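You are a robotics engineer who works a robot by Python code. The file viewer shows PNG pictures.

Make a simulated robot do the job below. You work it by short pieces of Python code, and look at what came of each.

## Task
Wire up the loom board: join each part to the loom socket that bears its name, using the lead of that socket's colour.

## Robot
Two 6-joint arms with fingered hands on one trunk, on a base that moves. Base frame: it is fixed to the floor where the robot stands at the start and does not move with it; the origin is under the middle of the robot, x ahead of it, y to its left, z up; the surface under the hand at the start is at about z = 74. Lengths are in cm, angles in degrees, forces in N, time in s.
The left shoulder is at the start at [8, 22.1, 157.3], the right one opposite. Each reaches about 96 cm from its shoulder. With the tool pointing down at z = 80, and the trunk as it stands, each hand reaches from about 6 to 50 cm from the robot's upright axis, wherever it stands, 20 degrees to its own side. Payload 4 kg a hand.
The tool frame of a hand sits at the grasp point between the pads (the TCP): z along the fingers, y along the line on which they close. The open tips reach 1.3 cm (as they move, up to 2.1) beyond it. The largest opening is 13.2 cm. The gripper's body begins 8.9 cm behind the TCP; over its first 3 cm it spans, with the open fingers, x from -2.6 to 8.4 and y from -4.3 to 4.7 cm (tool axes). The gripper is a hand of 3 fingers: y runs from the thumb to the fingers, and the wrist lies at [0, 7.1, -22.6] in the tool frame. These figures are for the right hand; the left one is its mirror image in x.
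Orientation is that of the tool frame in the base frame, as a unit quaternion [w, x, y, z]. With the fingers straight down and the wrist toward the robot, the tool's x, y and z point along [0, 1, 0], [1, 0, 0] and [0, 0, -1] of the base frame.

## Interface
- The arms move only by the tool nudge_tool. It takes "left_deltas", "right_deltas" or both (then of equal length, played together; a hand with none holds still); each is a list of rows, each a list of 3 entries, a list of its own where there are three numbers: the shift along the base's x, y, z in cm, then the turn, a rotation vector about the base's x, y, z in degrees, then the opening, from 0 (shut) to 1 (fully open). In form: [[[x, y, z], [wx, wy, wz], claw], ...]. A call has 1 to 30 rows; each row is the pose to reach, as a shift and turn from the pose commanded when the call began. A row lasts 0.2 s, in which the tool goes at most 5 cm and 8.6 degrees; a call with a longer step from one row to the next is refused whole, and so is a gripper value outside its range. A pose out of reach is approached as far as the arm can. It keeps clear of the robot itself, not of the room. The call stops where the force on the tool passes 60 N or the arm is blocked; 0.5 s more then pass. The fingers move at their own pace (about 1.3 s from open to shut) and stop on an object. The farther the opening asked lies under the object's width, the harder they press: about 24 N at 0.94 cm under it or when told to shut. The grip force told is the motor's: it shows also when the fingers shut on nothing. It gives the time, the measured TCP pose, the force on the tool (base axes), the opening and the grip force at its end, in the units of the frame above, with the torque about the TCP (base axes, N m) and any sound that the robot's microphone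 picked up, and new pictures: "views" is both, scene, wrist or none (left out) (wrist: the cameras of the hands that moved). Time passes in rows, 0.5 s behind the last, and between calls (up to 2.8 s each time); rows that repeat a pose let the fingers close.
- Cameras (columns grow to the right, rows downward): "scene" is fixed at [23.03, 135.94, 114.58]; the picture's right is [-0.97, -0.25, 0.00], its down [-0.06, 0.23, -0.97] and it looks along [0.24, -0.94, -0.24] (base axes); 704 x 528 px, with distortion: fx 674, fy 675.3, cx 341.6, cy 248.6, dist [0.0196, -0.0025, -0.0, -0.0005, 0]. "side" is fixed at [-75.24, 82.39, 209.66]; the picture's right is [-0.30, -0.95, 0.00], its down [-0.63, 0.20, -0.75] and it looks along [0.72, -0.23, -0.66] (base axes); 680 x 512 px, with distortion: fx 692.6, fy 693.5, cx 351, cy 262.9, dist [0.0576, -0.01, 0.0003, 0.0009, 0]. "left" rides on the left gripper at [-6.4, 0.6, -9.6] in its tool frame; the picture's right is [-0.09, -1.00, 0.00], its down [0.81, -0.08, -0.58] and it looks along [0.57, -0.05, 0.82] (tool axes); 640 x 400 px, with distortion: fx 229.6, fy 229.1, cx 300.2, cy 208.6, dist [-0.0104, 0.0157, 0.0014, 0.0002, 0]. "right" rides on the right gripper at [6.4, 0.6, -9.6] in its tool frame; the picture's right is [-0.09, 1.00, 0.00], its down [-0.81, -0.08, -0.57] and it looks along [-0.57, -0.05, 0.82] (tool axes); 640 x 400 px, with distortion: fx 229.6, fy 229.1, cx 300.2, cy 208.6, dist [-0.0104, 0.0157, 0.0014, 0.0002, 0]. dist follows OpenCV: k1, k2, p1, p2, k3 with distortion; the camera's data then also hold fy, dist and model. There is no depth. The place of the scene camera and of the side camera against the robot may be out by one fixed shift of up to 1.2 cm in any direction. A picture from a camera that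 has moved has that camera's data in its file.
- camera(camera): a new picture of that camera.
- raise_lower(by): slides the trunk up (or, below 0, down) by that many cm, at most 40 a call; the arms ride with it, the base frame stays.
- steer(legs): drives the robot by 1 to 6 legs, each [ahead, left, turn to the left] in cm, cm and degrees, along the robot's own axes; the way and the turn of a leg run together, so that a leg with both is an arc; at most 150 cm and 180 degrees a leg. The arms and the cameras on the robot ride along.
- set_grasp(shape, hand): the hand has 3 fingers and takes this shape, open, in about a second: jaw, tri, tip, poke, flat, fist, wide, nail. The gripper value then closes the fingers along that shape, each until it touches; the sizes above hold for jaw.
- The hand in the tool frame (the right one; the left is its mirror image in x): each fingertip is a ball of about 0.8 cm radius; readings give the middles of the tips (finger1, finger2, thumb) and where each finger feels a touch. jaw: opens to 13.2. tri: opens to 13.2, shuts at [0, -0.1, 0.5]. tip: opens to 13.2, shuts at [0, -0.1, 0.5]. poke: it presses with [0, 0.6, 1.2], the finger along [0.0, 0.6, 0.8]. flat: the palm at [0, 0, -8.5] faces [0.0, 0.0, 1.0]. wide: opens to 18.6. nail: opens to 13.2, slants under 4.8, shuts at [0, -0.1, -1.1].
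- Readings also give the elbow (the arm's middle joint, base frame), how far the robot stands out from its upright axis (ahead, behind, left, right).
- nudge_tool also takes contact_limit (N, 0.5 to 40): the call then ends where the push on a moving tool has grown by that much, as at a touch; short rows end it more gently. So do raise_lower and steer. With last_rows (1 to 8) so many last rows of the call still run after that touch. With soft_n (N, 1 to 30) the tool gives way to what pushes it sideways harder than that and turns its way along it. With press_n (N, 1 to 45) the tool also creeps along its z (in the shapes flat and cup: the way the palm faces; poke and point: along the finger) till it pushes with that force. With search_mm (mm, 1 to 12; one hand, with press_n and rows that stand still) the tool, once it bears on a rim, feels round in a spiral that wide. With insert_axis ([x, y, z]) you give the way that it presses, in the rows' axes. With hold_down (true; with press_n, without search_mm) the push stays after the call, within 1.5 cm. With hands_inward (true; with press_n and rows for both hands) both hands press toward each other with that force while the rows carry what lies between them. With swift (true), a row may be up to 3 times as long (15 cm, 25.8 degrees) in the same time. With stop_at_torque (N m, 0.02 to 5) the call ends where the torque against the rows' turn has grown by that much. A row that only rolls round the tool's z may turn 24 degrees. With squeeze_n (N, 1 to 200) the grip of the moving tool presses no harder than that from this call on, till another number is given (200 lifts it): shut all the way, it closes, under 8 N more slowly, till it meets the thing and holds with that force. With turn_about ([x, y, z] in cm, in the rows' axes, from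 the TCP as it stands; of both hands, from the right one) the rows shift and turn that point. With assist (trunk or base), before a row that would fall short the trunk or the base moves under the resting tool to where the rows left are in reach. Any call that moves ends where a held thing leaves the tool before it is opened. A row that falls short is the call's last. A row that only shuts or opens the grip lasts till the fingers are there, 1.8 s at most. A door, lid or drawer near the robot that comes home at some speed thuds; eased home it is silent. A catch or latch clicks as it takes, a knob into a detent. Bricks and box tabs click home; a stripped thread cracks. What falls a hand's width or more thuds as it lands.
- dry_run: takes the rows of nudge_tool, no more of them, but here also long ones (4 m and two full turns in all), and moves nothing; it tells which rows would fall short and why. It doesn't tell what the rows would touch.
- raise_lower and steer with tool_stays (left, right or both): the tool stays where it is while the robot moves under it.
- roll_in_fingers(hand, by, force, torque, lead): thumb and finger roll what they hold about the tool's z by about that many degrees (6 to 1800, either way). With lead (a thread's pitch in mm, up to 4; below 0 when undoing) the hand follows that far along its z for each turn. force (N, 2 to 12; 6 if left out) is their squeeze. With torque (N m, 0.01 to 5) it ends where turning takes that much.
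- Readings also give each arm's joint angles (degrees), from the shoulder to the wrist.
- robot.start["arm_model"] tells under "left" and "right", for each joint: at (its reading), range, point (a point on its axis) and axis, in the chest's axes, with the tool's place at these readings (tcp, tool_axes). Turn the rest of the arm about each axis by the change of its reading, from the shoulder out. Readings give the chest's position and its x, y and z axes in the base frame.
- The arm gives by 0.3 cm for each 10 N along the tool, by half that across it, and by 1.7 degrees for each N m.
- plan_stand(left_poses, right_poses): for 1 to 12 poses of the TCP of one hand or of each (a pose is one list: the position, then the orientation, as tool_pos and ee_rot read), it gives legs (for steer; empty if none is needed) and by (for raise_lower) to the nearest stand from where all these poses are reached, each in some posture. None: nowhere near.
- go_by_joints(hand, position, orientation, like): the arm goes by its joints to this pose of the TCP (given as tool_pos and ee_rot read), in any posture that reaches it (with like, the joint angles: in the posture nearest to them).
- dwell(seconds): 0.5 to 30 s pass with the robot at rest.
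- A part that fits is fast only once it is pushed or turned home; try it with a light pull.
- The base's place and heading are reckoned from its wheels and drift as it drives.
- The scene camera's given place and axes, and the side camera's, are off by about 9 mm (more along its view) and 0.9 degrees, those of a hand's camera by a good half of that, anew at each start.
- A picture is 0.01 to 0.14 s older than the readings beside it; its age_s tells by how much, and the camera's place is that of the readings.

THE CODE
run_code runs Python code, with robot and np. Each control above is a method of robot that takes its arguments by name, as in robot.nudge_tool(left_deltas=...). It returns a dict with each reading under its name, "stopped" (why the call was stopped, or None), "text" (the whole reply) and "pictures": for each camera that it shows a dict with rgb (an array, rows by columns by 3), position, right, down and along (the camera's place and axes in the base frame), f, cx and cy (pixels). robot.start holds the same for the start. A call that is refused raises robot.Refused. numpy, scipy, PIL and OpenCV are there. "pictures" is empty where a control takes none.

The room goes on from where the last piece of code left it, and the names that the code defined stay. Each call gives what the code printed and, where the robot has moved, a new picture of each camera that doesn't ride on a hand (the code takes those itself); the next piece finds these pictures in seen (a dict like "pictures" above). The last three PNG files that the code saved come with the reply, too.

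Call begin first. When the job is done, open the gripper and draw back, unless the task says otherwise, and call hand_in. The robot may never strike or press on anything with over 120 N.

Request:
begin()

```text
The code runs in /workdir/runs/start0.
t: 0.0
left_tool_pos: [44.2, 59.47, 98.5]
left_ee_rot: [-0.001, 0.708, 0.706, 0.0]
left_force: [0.0, 0.2, -0.1]
left_wrist_torque: [0.0, -0.02, -0.01]
left_width: 13.21
left_gripper_force: 0.0
left_shape: jaw
left_fingertips: [[-1.16, 7.44, 0.52], [1.2, 7.48, 0.46], [-0.04, -7.45, 0.38]]
left_joint angles: [40.8, 31.6, 0.0, 54.6, -27.8, -115.5, -46.4]
left_elbow: [25.44, 37.2, 127.3]
right_tool_pos: [56.77, 2.03, 98.68]
right_ee_rot: [0.0, 0.706, 0.708, -0.002]
right_force: [0.1, 0.6, -0.6]
right_wrist_torque: [-0.01, 0.02, -0.01]
right_width: 13.17
right_gripper_force: 0.0
right_shape: jaw
right_fingertips: [[1.22, 7.44, 0.52], [-1.13, 7.36, 0.44], [-0.02, -7.5, 0.41]]
right_joint angles: [-23.3, 41.0, 0.0, 38.2, 16.4, -115.8, 25.5]
right_elbow: [33.0, -11.16, 131.7]
trunk travel left (down, up): [-82.6, 1.4]
robot x, y, heading: [-0.19, -0.05, -0.2]
stands out: [70.3, 29.0, 65.0, 31.2]
chest position: [0.36, 0.24, 157.26]
chest axes: [[1.0, 0.0, -0.003], [0.0, 1.0, -0.0017], [0.003, 0.0017, 1.0]]
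at 0 s; pictures: scene, side
```

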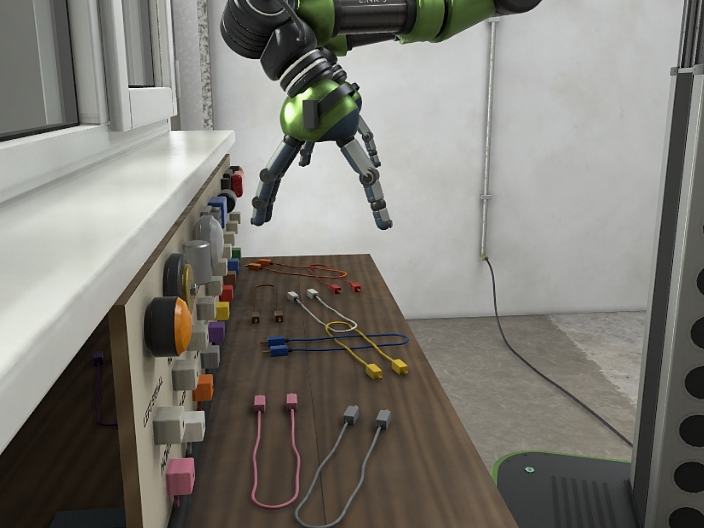

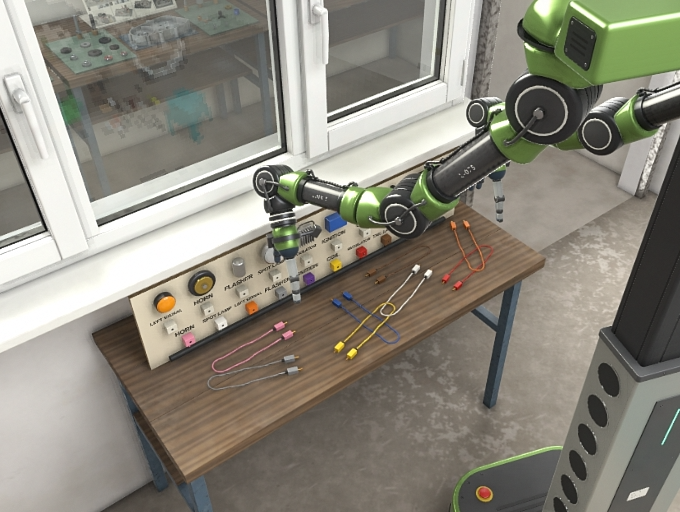

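```python
from PIL import Image
import cv2
print(robot.start.keys())
print(robot.start['arm_model'])
def save(p,name,scale=1,crop=None):
    im=Image.fromarray(p['rgb'] if isinstance(p,dict) else p)
    if crop: im=im.crop(crop)
    if scale!=1: im=im.resize((int(im.width*scale),int(im.height*scale)),Image.LANCZOS)
    im.save(name)
L=robot.camera(camera='left'); R=robot.camera(camera='right')
print(L['text'])
print({k:v for k,v in L['pictures']['left'].items() if k!='rgb'})
save(L['pictures']['left'],'l.png',2); save(R['pictures']['right'],'r.png',2)
save(robot.start['pictures']['side'],'s.png',3,(100,170,560,420))
```

```text
dict_keys(['stopped', 'text', 't', 'left_tool_pos', 'left_ee_rot', 'left_force', 'left_wrist_torque', 'left_width', 'left_gripper_force', 'left_shape', 'left_fingertips', 'left_joint angles', 'left_elbow', 'right_tool_pos', 'right_ee_rot', 'right_force', 'right_wrist_torque', 'right_width', 'right_gripper_force', 'right_shape', 'right_fingertips', 'right_joint angles', 'right_elbow', 'trunk travel left (down, up)', 'robot x, y, heading', 'stands out', 'chest position', 'chest axes', 'pictures', 'arm_model'])
{'left': {'at': [40.83, 31.6, 0.0, 54.58, -27.81, -115.52, -46.39], 'range': [[-107.0, 107.0], [-66.0, 124.0], [0.0, 0.0], [2.0, 147.0], [-164.0, 164.0], [-115.0, 115.0], [-172.0, 172.0]], 'point': [[7.49, 21.8, 10.43], [7.53, 21.82, 0.07], [12.02, 25.69, -9.49], [24.93, 36.83, -29.8], [33.01, 43.81, -34.28], [50.58, 58.98, -35.75], [46.11, 59.01, -41.14]], 'axis': [[-0.003, -0.0017, 1.0], [0.6538, -0.7567, 0.0007], [0.0, 0.0, 0.0], [0.6538, -0.7567, 0.0007], [-0.7552, -0.6524, 0.0633], [0.5561, -0.6889, -0.4649], [0.6385, -0.004, 0.7696]], 'slides': [False, False, False, False, False, False, False], 'tcp': [43.63, 59.08, -58.35], 'tool_axes':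 [[0.0017, 1.0, 0.0038], [1.0, -0.0017, 0.0056], [0.0056, 0.0038, -1.0]]}, 'right': {'at': [-23.29, 41.0, 0.0, 38.19, 16.37, -115.76, 25.53], 'range': [[-107.0, 107.0], [-66.0, 124.0], [0.0, 0.0], [2.0, 147.0], [-164.0, 164.0], [-115.0, 115.0], [-172.0, 172.0]], 'point': [[7.5, -22.37, 10.36], [7.53, -22.35, 0.0], [14.33, -19.42, -8.47], [32.83, -11.45, -25.72], [42.07, -7.47, -31.47], [63.06, 1.57, -35.75], [58.59, 1.58, -41.14]], 'axis': [[0.003, 0.0017, -1.0], [0.3953, -0.9185, -0.0004], [0.0, 0.0, 0.0], [0.3953, -0.9185, -0.0004], [0.9028, 0.3886, -0.1843], [0.3315, -0.9017, -0.2774], [-0.6391, 0.0017, -0.7691]], 'slides': [False, False, False, False, False, False, False], 'tcp': [56.1, 1.62, -58.35], 'tool_axes': [[0.0, 1.0, 0.0022], [1.0, 0.0, 0.0048], [0.0048, 0.0022, -1.0]]}}
taken
{'position': array([ 44.75,  53.09, 108.15]), 'right': array([-9.957e-01, -9.160e-02, -7.000e-04]), 'down': array([-0.0752,  0.8141,  0.5759]), 'along': array([-0.0522,  0.5735, -0.8175]), 'f': 229.6, 'cx': 300.2, 'cy': 208.6, 'fy': 229.1, 'dist': array([-0.0104,  0.0157,  0.0014,  0.0002,  0.    ]), 'model': 'radial', 'age_s': 0.03}
at 0 s; pictures: l.png, r.png, s.png
```

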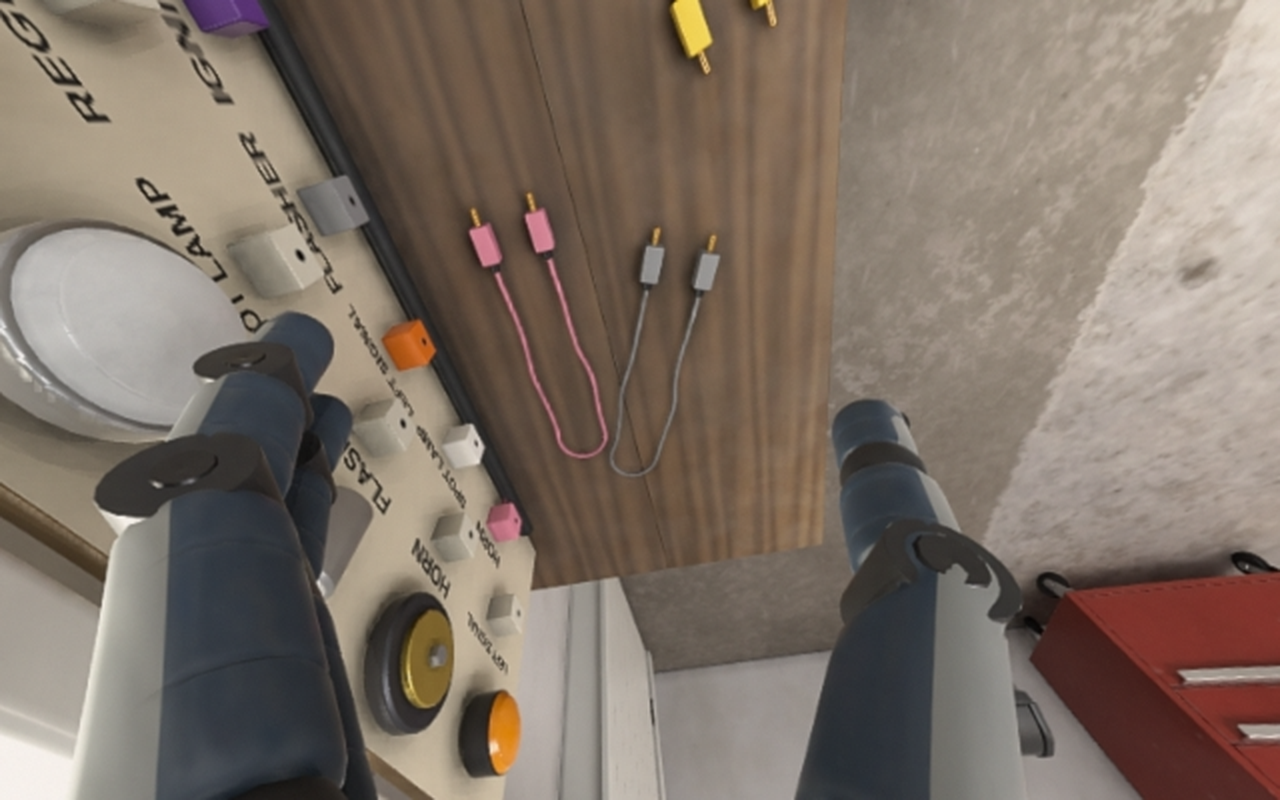

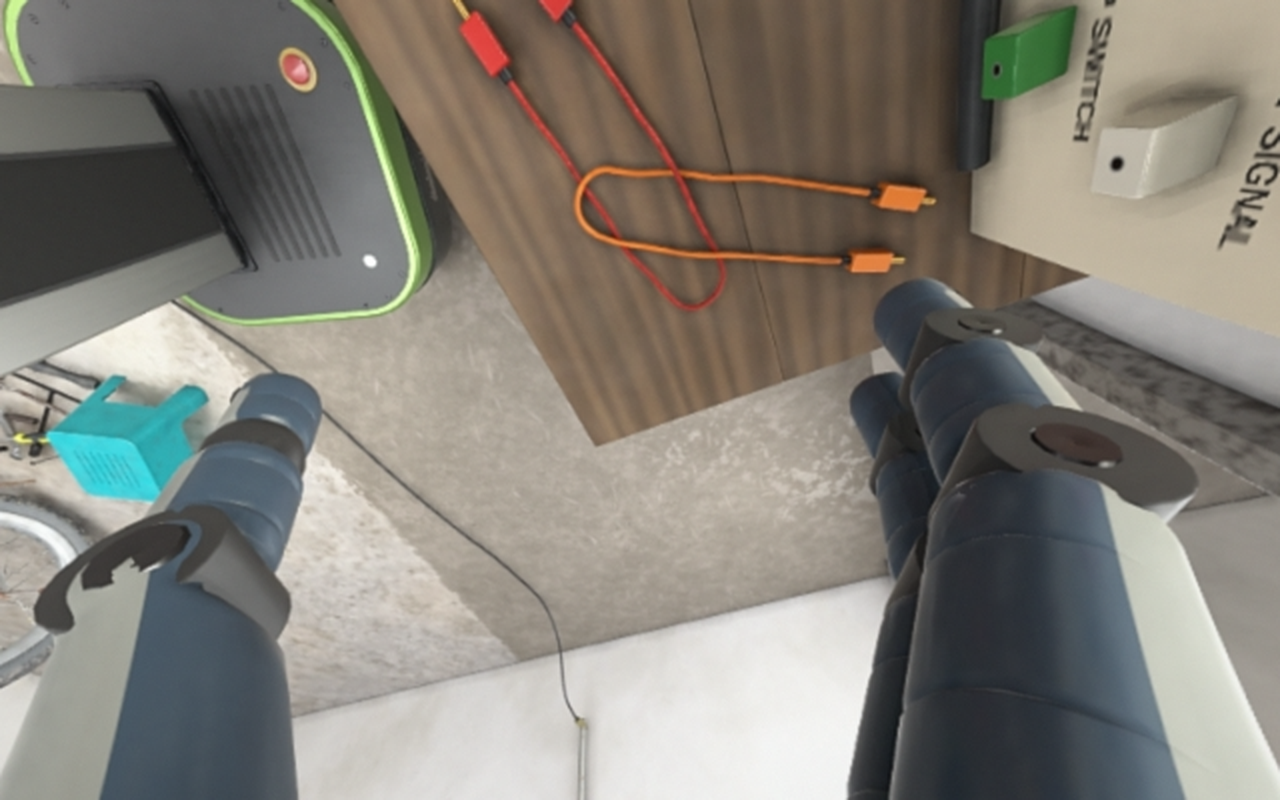

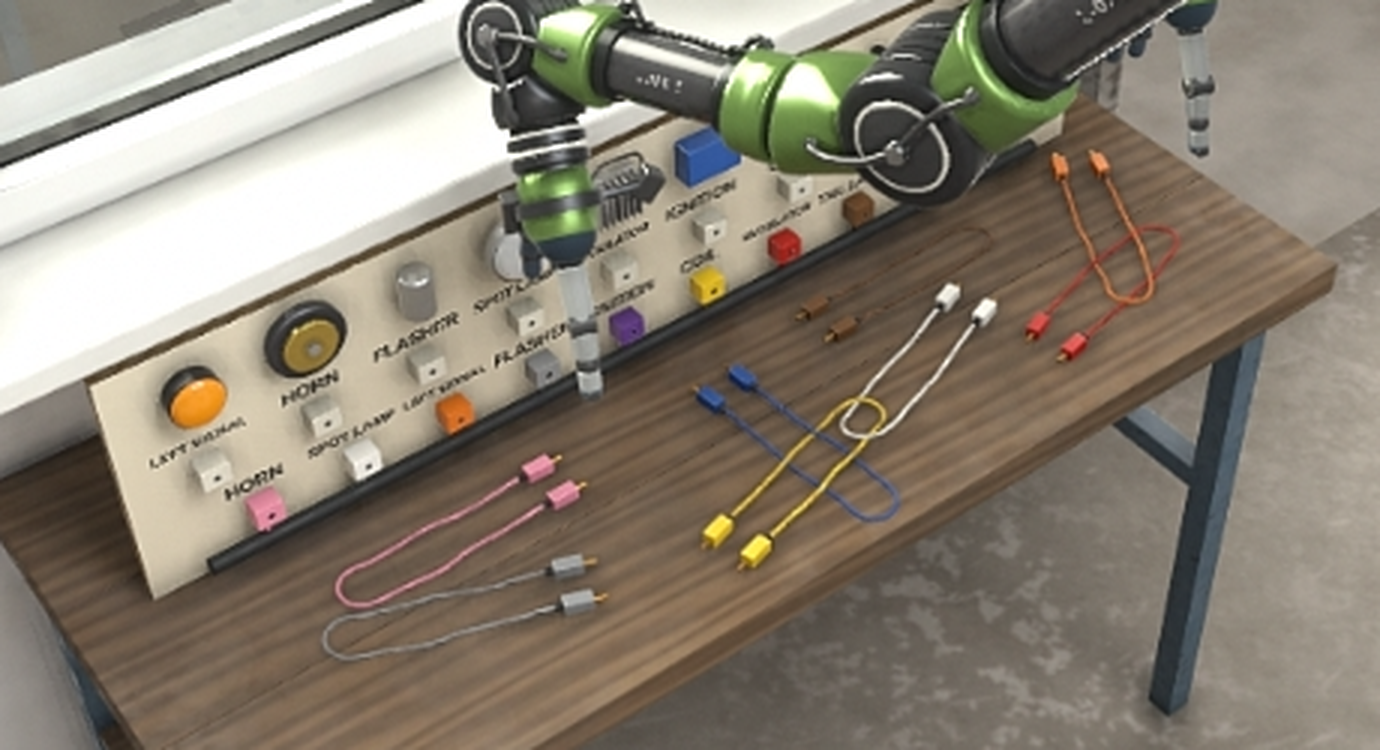

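```python
S0=robot.start['pictures']
print({k:v for k,v in S0['scene'].items() if k!='rgb'})
save(S0['scene'],'a.png',4,(0,280,300,528))
save(S0['scene'],'b.png',4,(130,140,430,390))
save(S0['side'],'c.png',6,(280,170,520,320))
```

```text
{'position': array([ 23.03, 135.94, 114.58]), 'right': array([-0.9676, -0.2524,  0.    ]), 'down': array([-0.0611,  0.2344, -0.9702]), 'along': array([ 0.2448, -0.9388, -0.2423]), 'f': 674.0, 'cx': 341.6, 'cy': 248.6, 'fy': 675.3, 'dist': array([ 0.0196, -0.0025, -0.    , -0.0005,  0.    ]), 'model': 'radial', 'age_s': 0.087}
at 0 s; pictures: a.png, b.png, c.png
```

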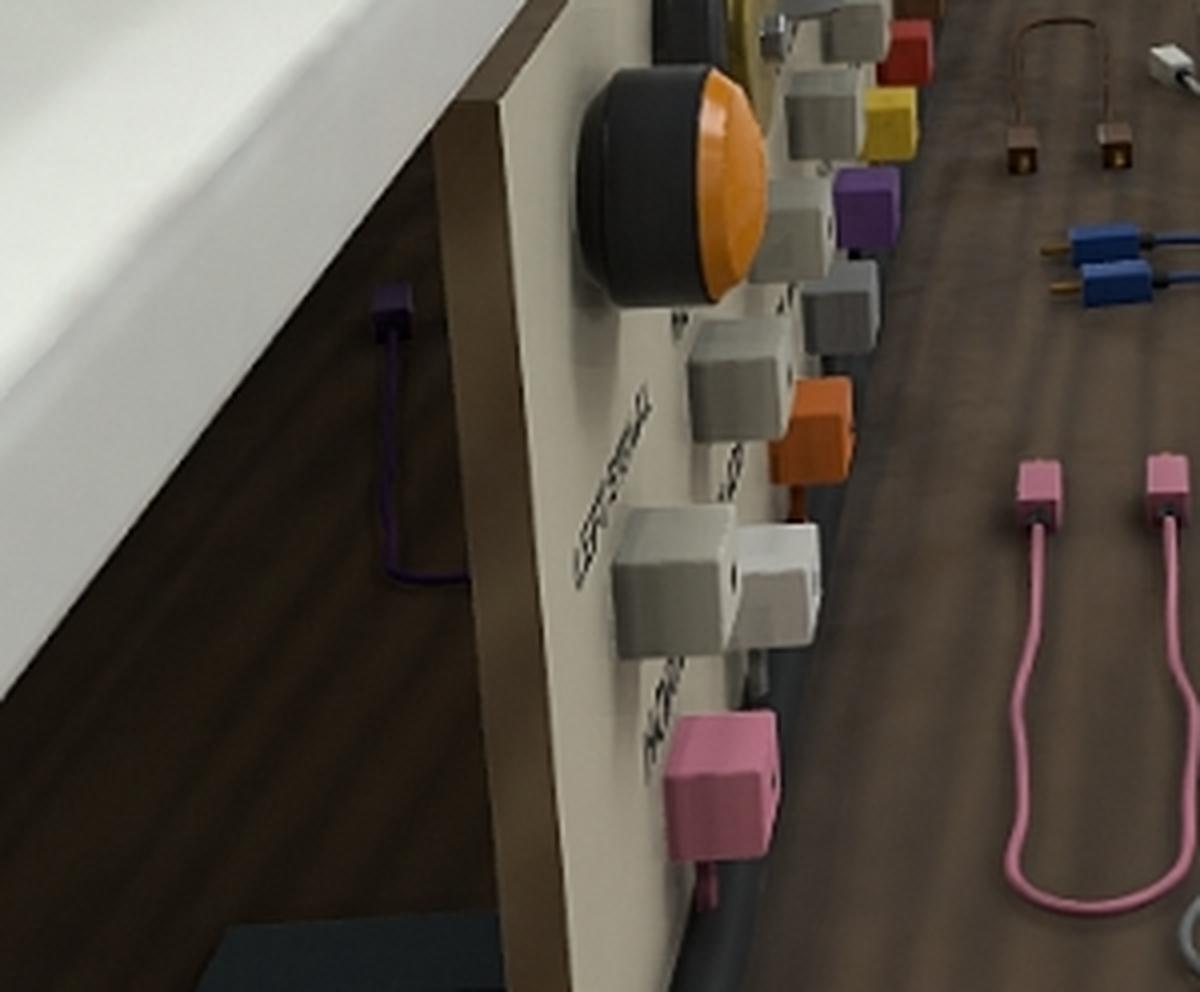

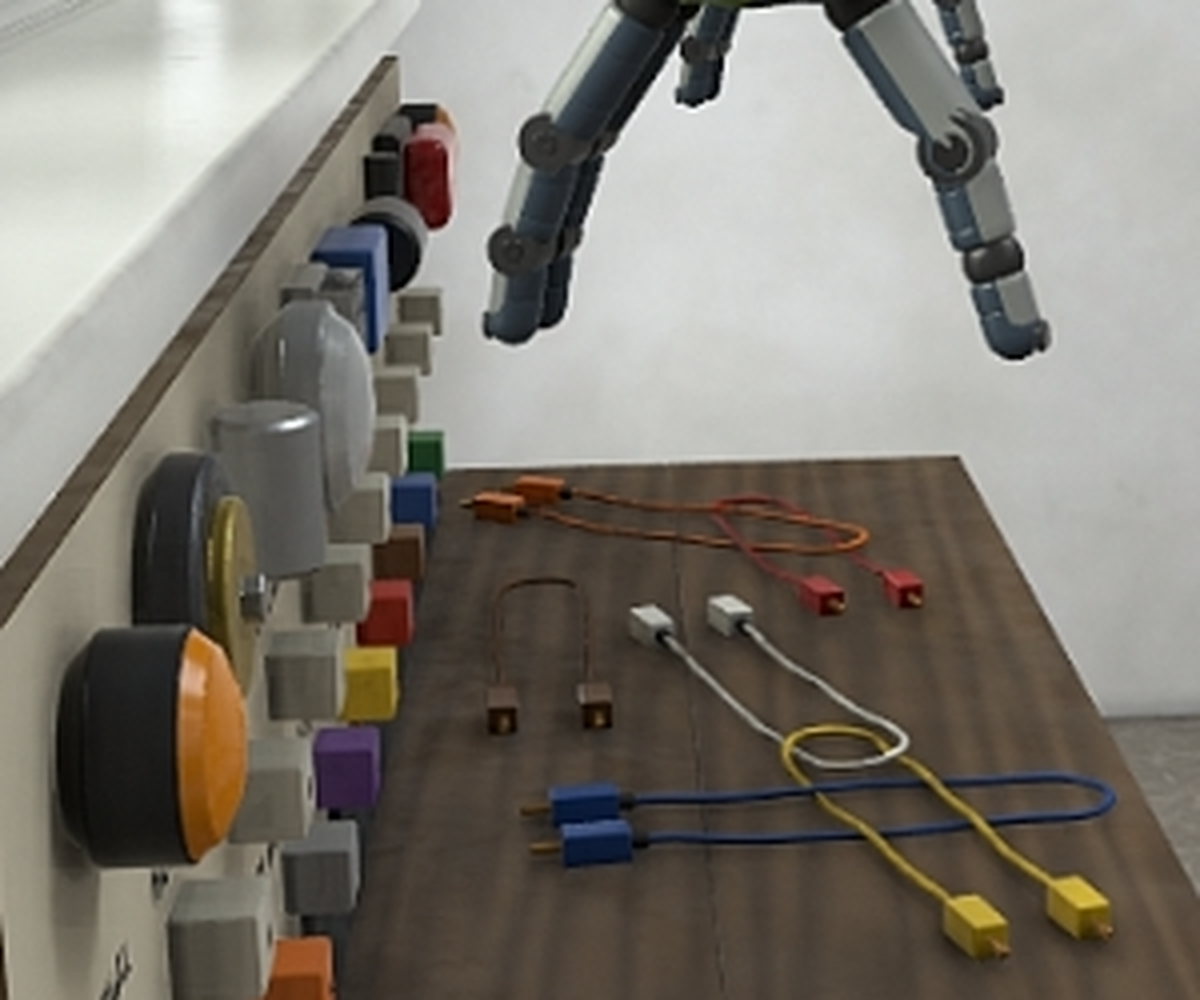

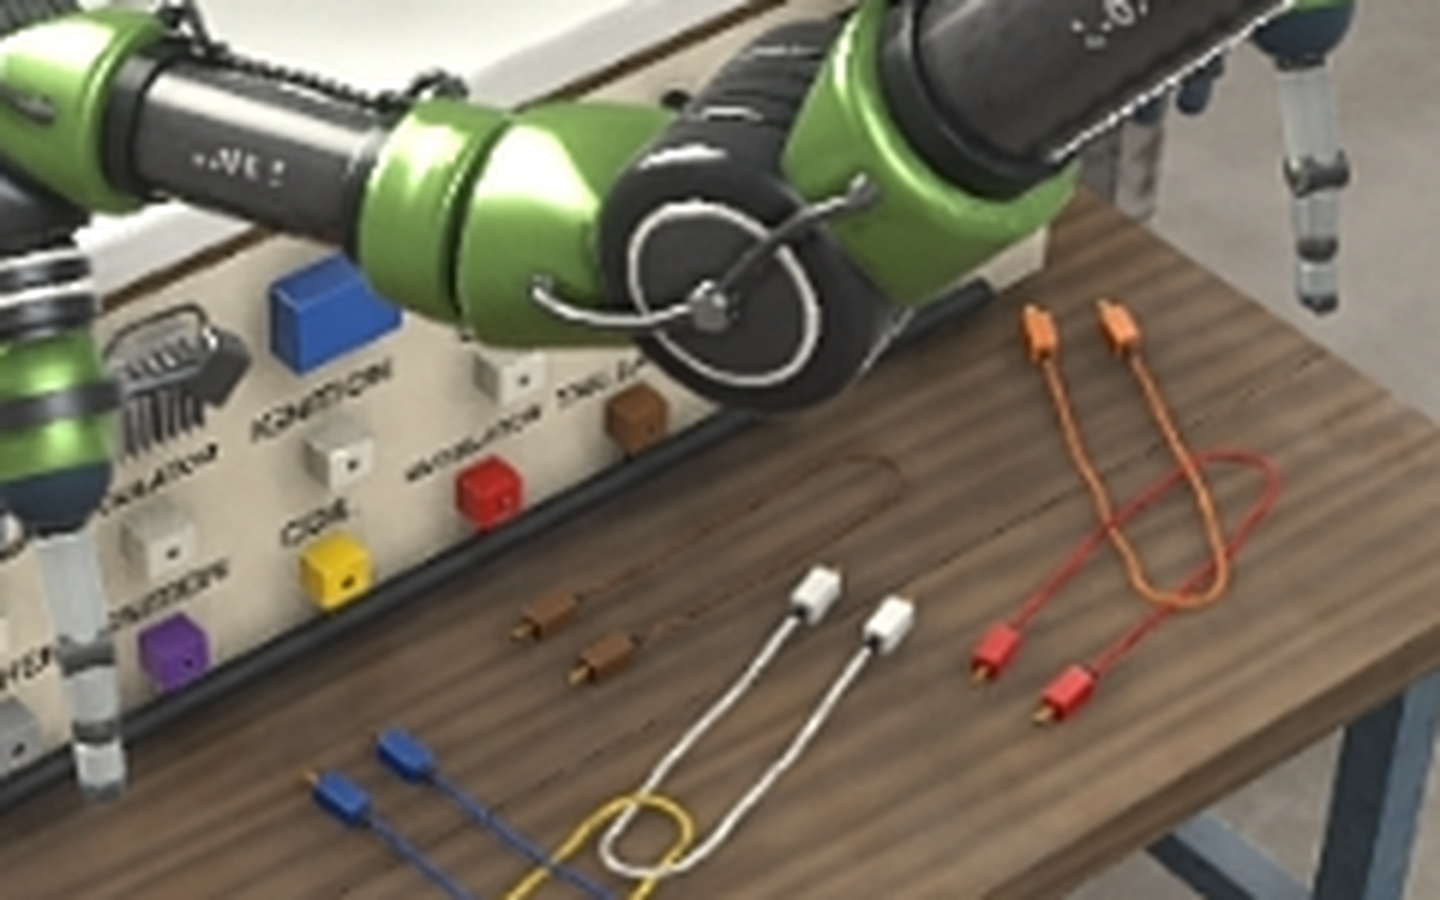

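```python
from scipy.spatial.transform import Rotation as Rot
np.set_printoptions(precision=2,suppress=True,linewidth=150)
def K_of(p): return np.array([[p['f'],0,p['cx']],[0,p.get('fy',p['f']),p['cy']],[0,0,1.]])
def ray(p,u,v):
    x=cv2.undistortPoints(np.array([[[u,v]]],float),K_of(p),np.array(p['dist'],float))[0,0]
    d=x[0]*np.array(p['right'])+x[1]*np.array(p['down'])+np.array(p['along'])
    return np.array(p['position'],float),d/np.linalg.norm(d)
def onz(p,u,v,z=74):
    o,d=ray(p,u,v); return o+d*(z-o[2])/d[2]
def onplane(p,u,v,P0,n):
    o,d=ray(p,u,v); return o+d*np.dot(P0-o,n)/np.dot(d,n)
def proj(p,X):
    X=np.atleast_2d(X)-np.array(p['position'])
    C=np.stack([X@np.array(p['right']),X@np.array(p['down']),X@np.array(p['along'])],1)
    uv,_=cv2.projectPoints(C,np.zeros(3),np.zeros(3),K_of(p),np.array(p['dist'],float))
    return uv[:,0]
def tri(obs):
    A=np.zeros((3,3));b=np.zeros(3);rs=[]
    for p,u,v in obs:
        o,d=ray(p,u,v);M=np.eye(3)-np.outer(d,d);A+=M;b+=M@o;rs.append((o,M))
    X=np.linalg.solve(A,b)
    return X,[round(float(np.linalg.norm(M@(X-o))),2) for o,M in rs]
sc,sd=S0['scene'],S0['side']
l0=L['pictures']['left'];r0=R['pictures']['right']
print('bench corners side',onz(sd,94,333),onz(sd,174,478),onz(sd,545,257),onz(sd,461,203))
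print('scene',onz(sc,370,254),onz(sc,520,527))
print('board bottom corners',onz(sd,152,369),onz(sd,454,214))
print('top-left corner',tri([(sc,125,305),(sd,130,298)]))
print('pink sock',tri([(sc,193.5,475),(sd,190,342),(l0,256,261)]))
print('left sig sock',tri([(sc,183.5,424),(sd,172,328),(l0,259,307)]))
print('orange sock',tri([(sc,213,387),(sd,253,308.5),(l0,213,171)]))
print('purple plug',onz(sc,98,357,75),onz(sc,98,424,74.2),onz(sc,117,425,74.2))
print('dark block',onz(sc,57,512,74))
print('pink plugs',tri([(sc,260,403),(sd,279.5,326),(l0,243,122)]),tri([(sc,292,402),(sd,287.5,335),(l0,270,115)]))
print('sill', onz(sc,235,131,100),onz(sc,0,420,100))
```

```text
bench corners side [ 66.18 108.66  74.  ] [16.28 93.71 74.  ] [ 57.19 -20.71  74.  ] [89.7  -8.26 74.  ]
scene [ 56.06 -17.83  74.  ] [20.79 78.35 74.  ]
board bottom corners [48.94 95.37 74.  ] [84.93 -3.63 74.  ]
top-left corner (array([49.24, 95.74, 98.94]), [0.21, 0.21])
pink sock (array([50.07, 85.38, 79.33]), [0.35, 0.42, 0.33])
left sig sock (array([48.81, 88.7 , 86.46]), [0.47, 0.42, 0.49])
orange sock (array([56.16, 67.97, 79.39]), [0.48, 0.65, 0.69])
purple plug [81.13 55.25 75.  ] [70.28 71.49 74.2 ] [67.92 71.14 74.2 ]
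dark block [64.18 87.23 74.  ]
pink plugs (array([52.55, 62.1 , 74.8 ]), [0.51, 0.56, 0.6]) (array([48.73, 60.81, 74.82]), [0.49, 0.52, 0.55])
sill [103.96 -50.33 100.  ] [ 44.48 113.41 100.  ]
at 0 s; pictures: none, as the robot has not moved
```

```python
import time
th=np.radians(20)
A=np.array([np.cos(th),np.sin(th),0]);B=np.array([-np.sin(th),np.cos(th),0]);Z=np.array([0,0,1.])
def tob(X): X=np.array(X);return np.array([X@A,X@B,X[...,2]]).T
def fromb(v): return v[0]*A+v[1]*B+v[2]*Z
for z in [98,99,100,101,102,104]:
    print(z,'scene top edge',tob(onz(sc,235,131,z)),tob(onz(sc,0,420,z)),'side',tob(onz(sd,0,343,z)),tob(onz(sd,240,240,z)))
save(sd,'a.png',4,(0,230,300,440))
save(sd,'b.png',5,(380,100,600,280))
save(sc,'c.png',2)
```

```text
98 scene top edge [  82.16 -110.66   98.  ] [82.29 87.44 98.  ] side [ 83.68 100.39  98.  ] [82.51 42.11 98.  ]
99 scene top edge [ 81.32 -96.76  99.  ] [81.44 89.4  99.  ] side [ 82.55 100.41  99.  ] [81.39 42.66 99.  ]
100 scene top edge [ 80.47 -82.85 100.  ] [ 80.59  91.35 100.  ] side [ 81.42 100.44 100.  ] [ 80.27  43.21 100.  ]
101 scene top edge [ 79.62 -68.95 101.  ] [ 79.73  93.31 101.  ] side [ 80.29 100.46 101.  ] [ 79.15  43.75 101.  ]
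102 scene top edge [ 78.78 -55.05 102.  ] [ 78.88  95.26 102.  ] side [ 79.16 100.49 102.  ] [ 78.03  44.3  102.  ]
104 scene top edge [ 77.09 -27.24 104.  ] [ 77.17  99.18 104.  ] side [ 76.9  100.54 104.  ] [ 75.79  45.39 104.  ]
at 0 s; pictures: a.png, b.png, c.png
```

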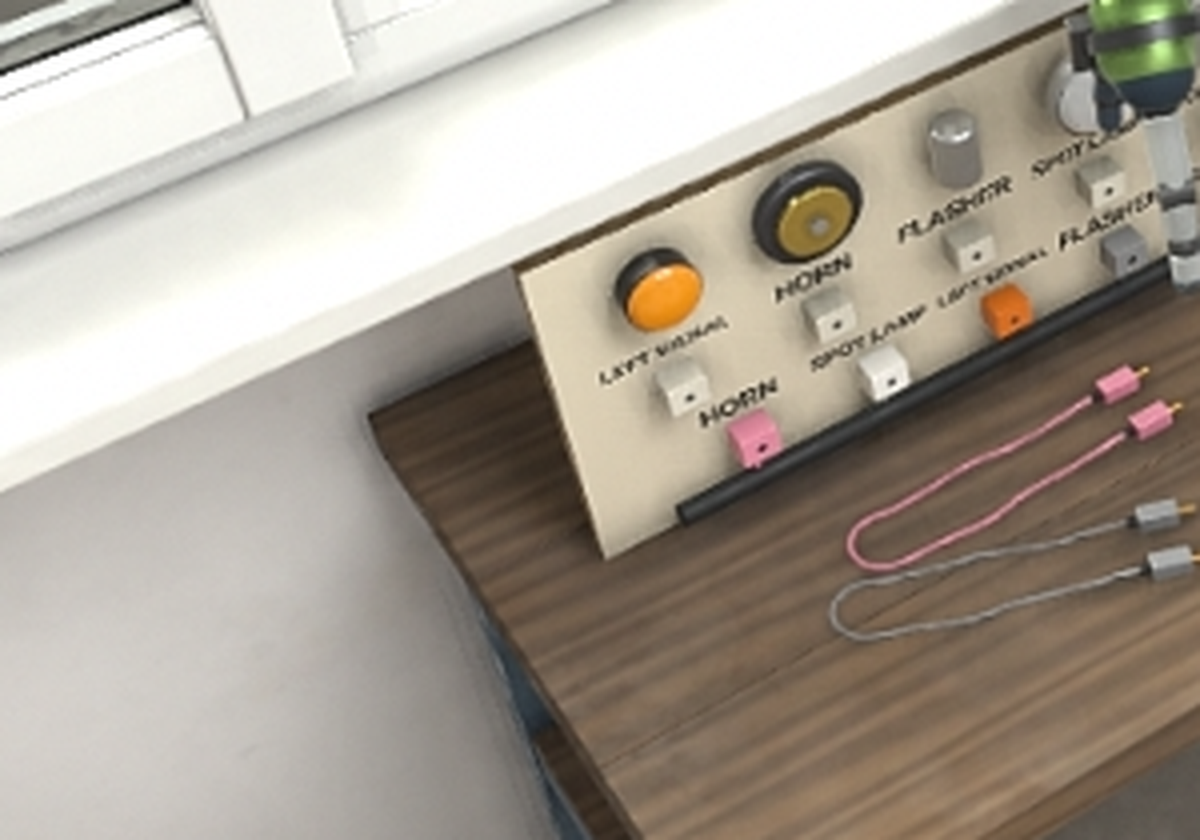

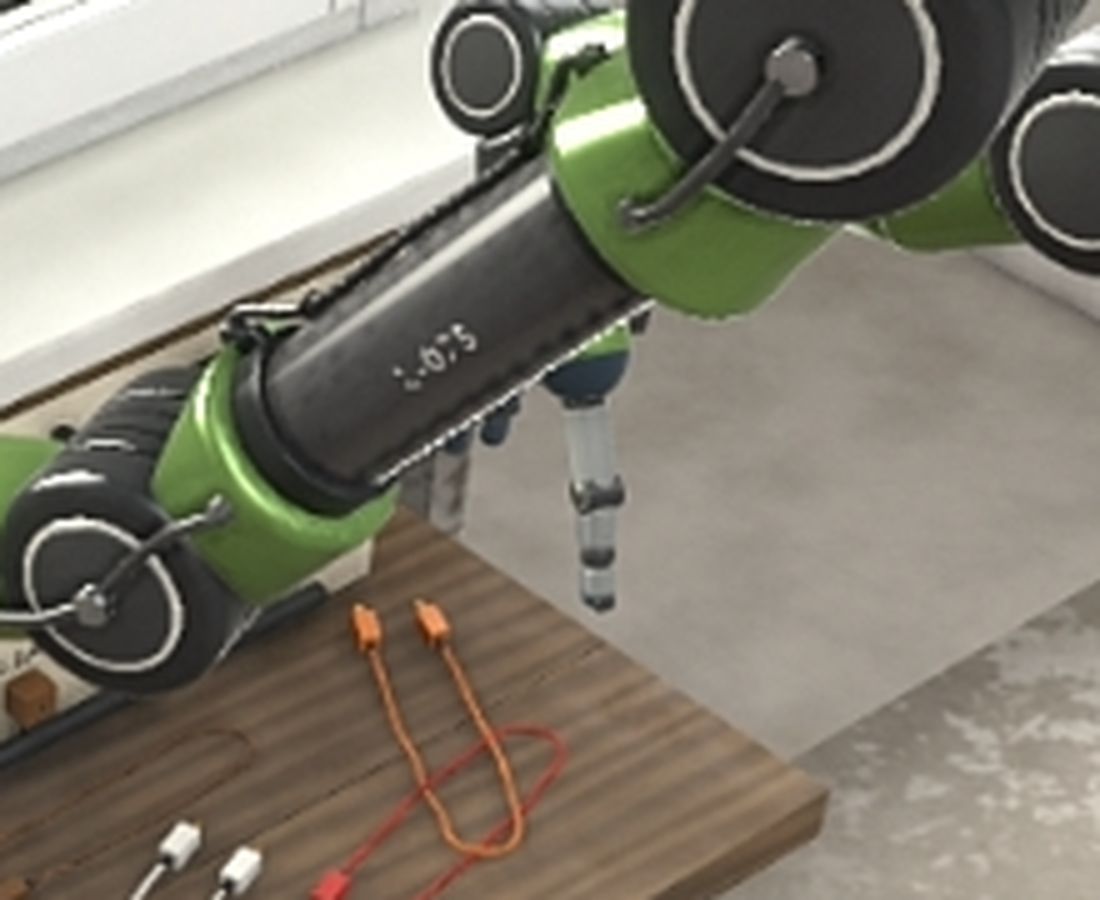

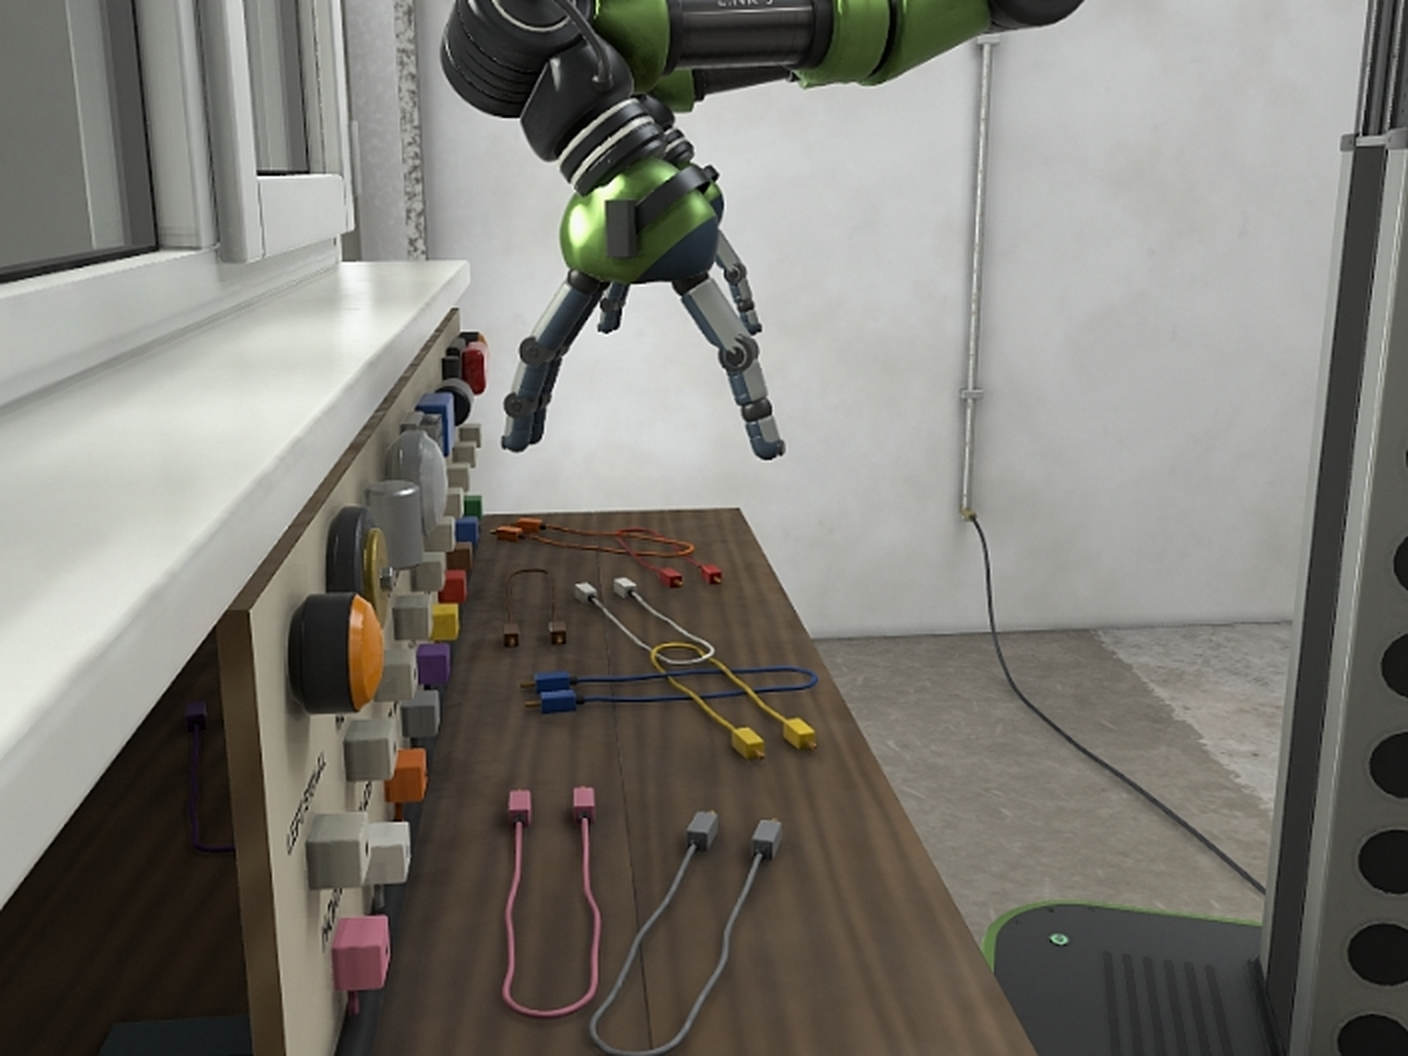

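```python
from scipy.optimize import least_squares
AM=robot.start['arm_model']
def q2R(q): return Rot.from_quat([q[1],q[2],q[3],q[0]]).as_matrix()
def R2q(Rm):
    q=Rot.from_matrix(Rm).as_quat(); return [float(q[3]),float(q[0]),float(q[1]),float(q[2])]
def rodr(ax,a):
    x,y,z=ax;K=np.array([[0,-z,y],[z,0,-x],[-y,x,0]]);return np.eye(3)+np.sin(a)*K+(1-np.cos(a))*K@K
MD={}
for h in ['left','right']:
    m=AM[h];ax=np.array(m['axis']);n=np.linalg.norm(ax,axis=1);n[n==0]=1
    Ta=np.array(m['tool_axes']).T;u,_,vt=np.linalg.svd(Ta)
    MD[h]=dict(at=np.array(m['at']),ax=ax/n[:,None],pt=np.array(m['point']),tcp=np.array(m['tcp']),R=u@vt,rng=np.array(m['range']))
def fk(h,q,pts=False):
    m=MD[h];Rm=np.eye(3);t=np.zeros(3);P=[]
    for i in range(7):
        P.append(Rm@m['pt'][i]+t)
        if i==2: continue
        Ri=rodr(m['ax'][i],np.radians(q[i]-m['at'][i]));ti=m['pt'][i]-Ri@m['pt'][i]
        t=Rm@ti+t;Rm=Rm@Ri
    if pts: return Rm@m['tcp']+t,Rm@m['R'],np.array(P)
    return Rm@m['tcp']+t,Rm@m['R']
for h in ['left','right']:
    p,Rm,P=fk(h,[0]*7,True);print(h,p,'\n',Rm,'\n',P)
    m=MD[h]
    print('wrist in tool',m['R'].T@(m['pt'][5]-m['tcp']),'axis',m['R'].T@m['ax'][6])
    for i in [0,1,3,4,5,6]:
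        q=np.zeros(7);q[i]=1;p2,R2=fk(h,q);print(i,np.degrees(Rot.from_matrix(R2@Rm.T).as_rotvec()))
```

```text
left [ 16.89  21.97 -93.43] 
 [[-0.    0.76  0.65]
 [ 1.   -0.    0.  ]
 [ 0.    0.65 -0.76]] 
 [[  7.49  21.8   10.43]
 [  7.53  21.81   0.07]
 [  7.56  21.83 -11.18]
 [ 11.44  21.88 -37.41]
 [  7.67  21.9  -48.36]
 [  7.75  21.93 -71.62]
 [  7.77  21.95 -78.63]]
wrist in tool [ -0.     7.08 -22.56] axis [ 0.    0.64 -0.77]
0 [-0. -0.  1.]
1 [-0. -1. -0.]
3 [-0. -1. -0.]
4 [-0. -0.  1.]
5 [ 0. -1. -0.]
6 [-0. -0.  1.]
right [ 16.89 -22.19 -93.5 ] 
 [[ 0.    0.76  0.65]
 [ 1.   -0.    0.  ]
 [ 0.    0.65 -0.76]] 
 [[  7.5  -22.37  10.36]
 [  7.53 -22.35   0.  ]
 [  7.56 -22.33 -11.25]
 [ 11.43 -22.29 -37.49]
 [  7.67 -22.27 -48.44]
 [  7.74 -22.22 -71.7 ]
 [  7.76 -22.21 -78.7 ]]
wrist in tool [ -0.     7.07 -22.57] axis [ 0.   -0.64  0.77]
0 [ 0.  0. -1.]
1 [-0. -1. -0.]
3 [-0. -1. -0.]
4 [ 0.  0. -1.]
5 [-0. -1. -0.]
6 [ 0.  0. -1.]
at 0 s; pictures: none, as the robot has not moved
```

```python
ST={}
def upd(r):
    for k,v in r.items():
        if k not in('pictures','text'): ST[k]=v
    return r
upd(robot.start)
def pose(h): return np.array(ST[h+'_tool_pos'],float),q2R(ST[h+'_ee_rot'])
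def cam(n): return robot.camera(camera=n)['pictures'][n]
def tile(ims,name,cols=2):
    ims=[Image.fromarray(i) if isinstance(i,np.ndarray) else i for i in ims]
    w=max(i.width for i in ims);hh=max(i.height for i in ims);rows=(len(ims)+cols-1)//cols
    T=Image.new('RGB',(w*cols,hh*rows))
    for k,i in enumerate(ims): T.paste(i,((k%cols)*w,(k//cols)*hh))
    T.save(name)
def crop(p,box,s=3):
    im=Image.fromarray(p['rgb']).crop(box);return im.resize((int(im.width*s),int(im.height*s)),Image.LANCZOS)
ims=[];ims2=[]
for shp in ['tip','nail','tri']:
    r=upd(robot.set_grasp(shape=shp,hand='left'))
    print(shp,ST['left_fingertips'],ST['left_width'])
    for w in [0.3,0.13]:
        r=upd(robot.nudge_tool(left_deltas=[[[0,0,0],[0,0,0],w]]*3,views='both'))
        print('  ',w,ST['left_fingertips'],ST['left_width'],ST['t'])
        ims.append(crop(r['pictures']['scene'],(240,60,400,250),3));ims2.append(r['pictures']['left']['rgb'])
print(r['text'])
tile(ims,'a.png',3);tile(ims2,'b.png',2)
```

```text
tip [[-1.16, 7.44, 0.52], [1.2, 7.48, 0.46], [-0.04, -7.45, 0.38]] 13.21
   0.3 [[-1.25, 2.7, 0.49], [1.22, 2.68, 0.44], [0.03, -2.88, 0.46]] 3.98 3.4
   0.13 [[-1.15, 1.74, 0.48], [1.16, 1.69, 0.47], [0.03, -1.78, 0.43]] 1.77 5.0
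nail [[-1.14, 7.25, 0.56], [1.28, 7.31, 0.61], [0.01, -7.42, 0.5]] 13.15
   0.3 [[-1.06, 2.8, -1.17], [1.19, 2.8, -1.07], [0.02, -2.92, -1.2]] 3.96 8.2
   0.13 [[-1.18, 1.7, -1.09], [1.25, 1.64, -1.12], [0.02, -1.8, -1.17]] 1.72 10.0
tri [[-1.22, 7.14, 0.53], [1.14, 7.2, 0.58], [-0.01, -7.2, 0.5]] 13.05
   0.3 [[-1.15, 2.67, 0.55], [1.1, 2.76, 0.54], [0.03, -2.87, 0.42]] 3.88 13.3
   0.13 [[-1.16, 1.64, 0.47], [1.23, 1.69, 0.52], [-0.09, -1.88, 0.34]] 1.75 15.1
t: 15.1
left_tool_pos: [44.21, 59.43, 98.52]
left_ee_rot: [-0.001, 0.708, 0.706, 0.0]
left_force: [0.1, -0.4, 0.0]
left_mean force: [-0.12, 0.04, -0.02]
left_wrist_torque: [0.04, 0.0, -0.01]
left_width: 1.75
left_gripper_force: 0.0
left_shape: tri
left_fingertips: [[-1.16, 1.64, 0.47], [1.23, 1.69, 0.52], [-0.09, -1.88, 0.34]]
left_joint angles: [40.8, 31.6, 0.0, 54.5, -27.8, -115.6, -46.4]
left_elbow: [25.44, 37.2, 127.3]
right_tool_pos: [56.77, 2.01, 98.66]
right_ee_rot: [0.0, 0.706, 0.708, -0.002]
right_force: [-0.1, 0.5, -0.2]
right_mean force: [-0.28, 0.01, -0.08]
right_wrist_torque: [0.0, -0.01, 0.0]
right_width: 13.17
right_gripper_force: 0.1
right_shape: jaw
right_fingertips: [[1.22, 7.44, 0.52], [-1.13, 7.36, 0.44], [-0.02, -7.5, 0.41]]
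right_joint angles: [-23.3, 41.1, 0.0, 37.9, 16.3, -115.7, 25.5]
right_elbow: [33.0, -11.25, 131.69]
left joints allow a turn about the tool's z of: [120.0, 0.0]
trunk travel left (down, up): [-82.6, 1.4]
robot x, y, heading: [-0.19, -0.05, -0.2]
stands out: [70.3, 29.0, 65.0, 31.2]
chest position: [0.36, 0.24, 157.26]
chest axes: [[1.0, 0.0, -0.003], [0.0, 1.0, -0.0017], [0.003, 0.0017, 1.0]]
at 15 s; pictures: scene, side, a.png, b.png
```

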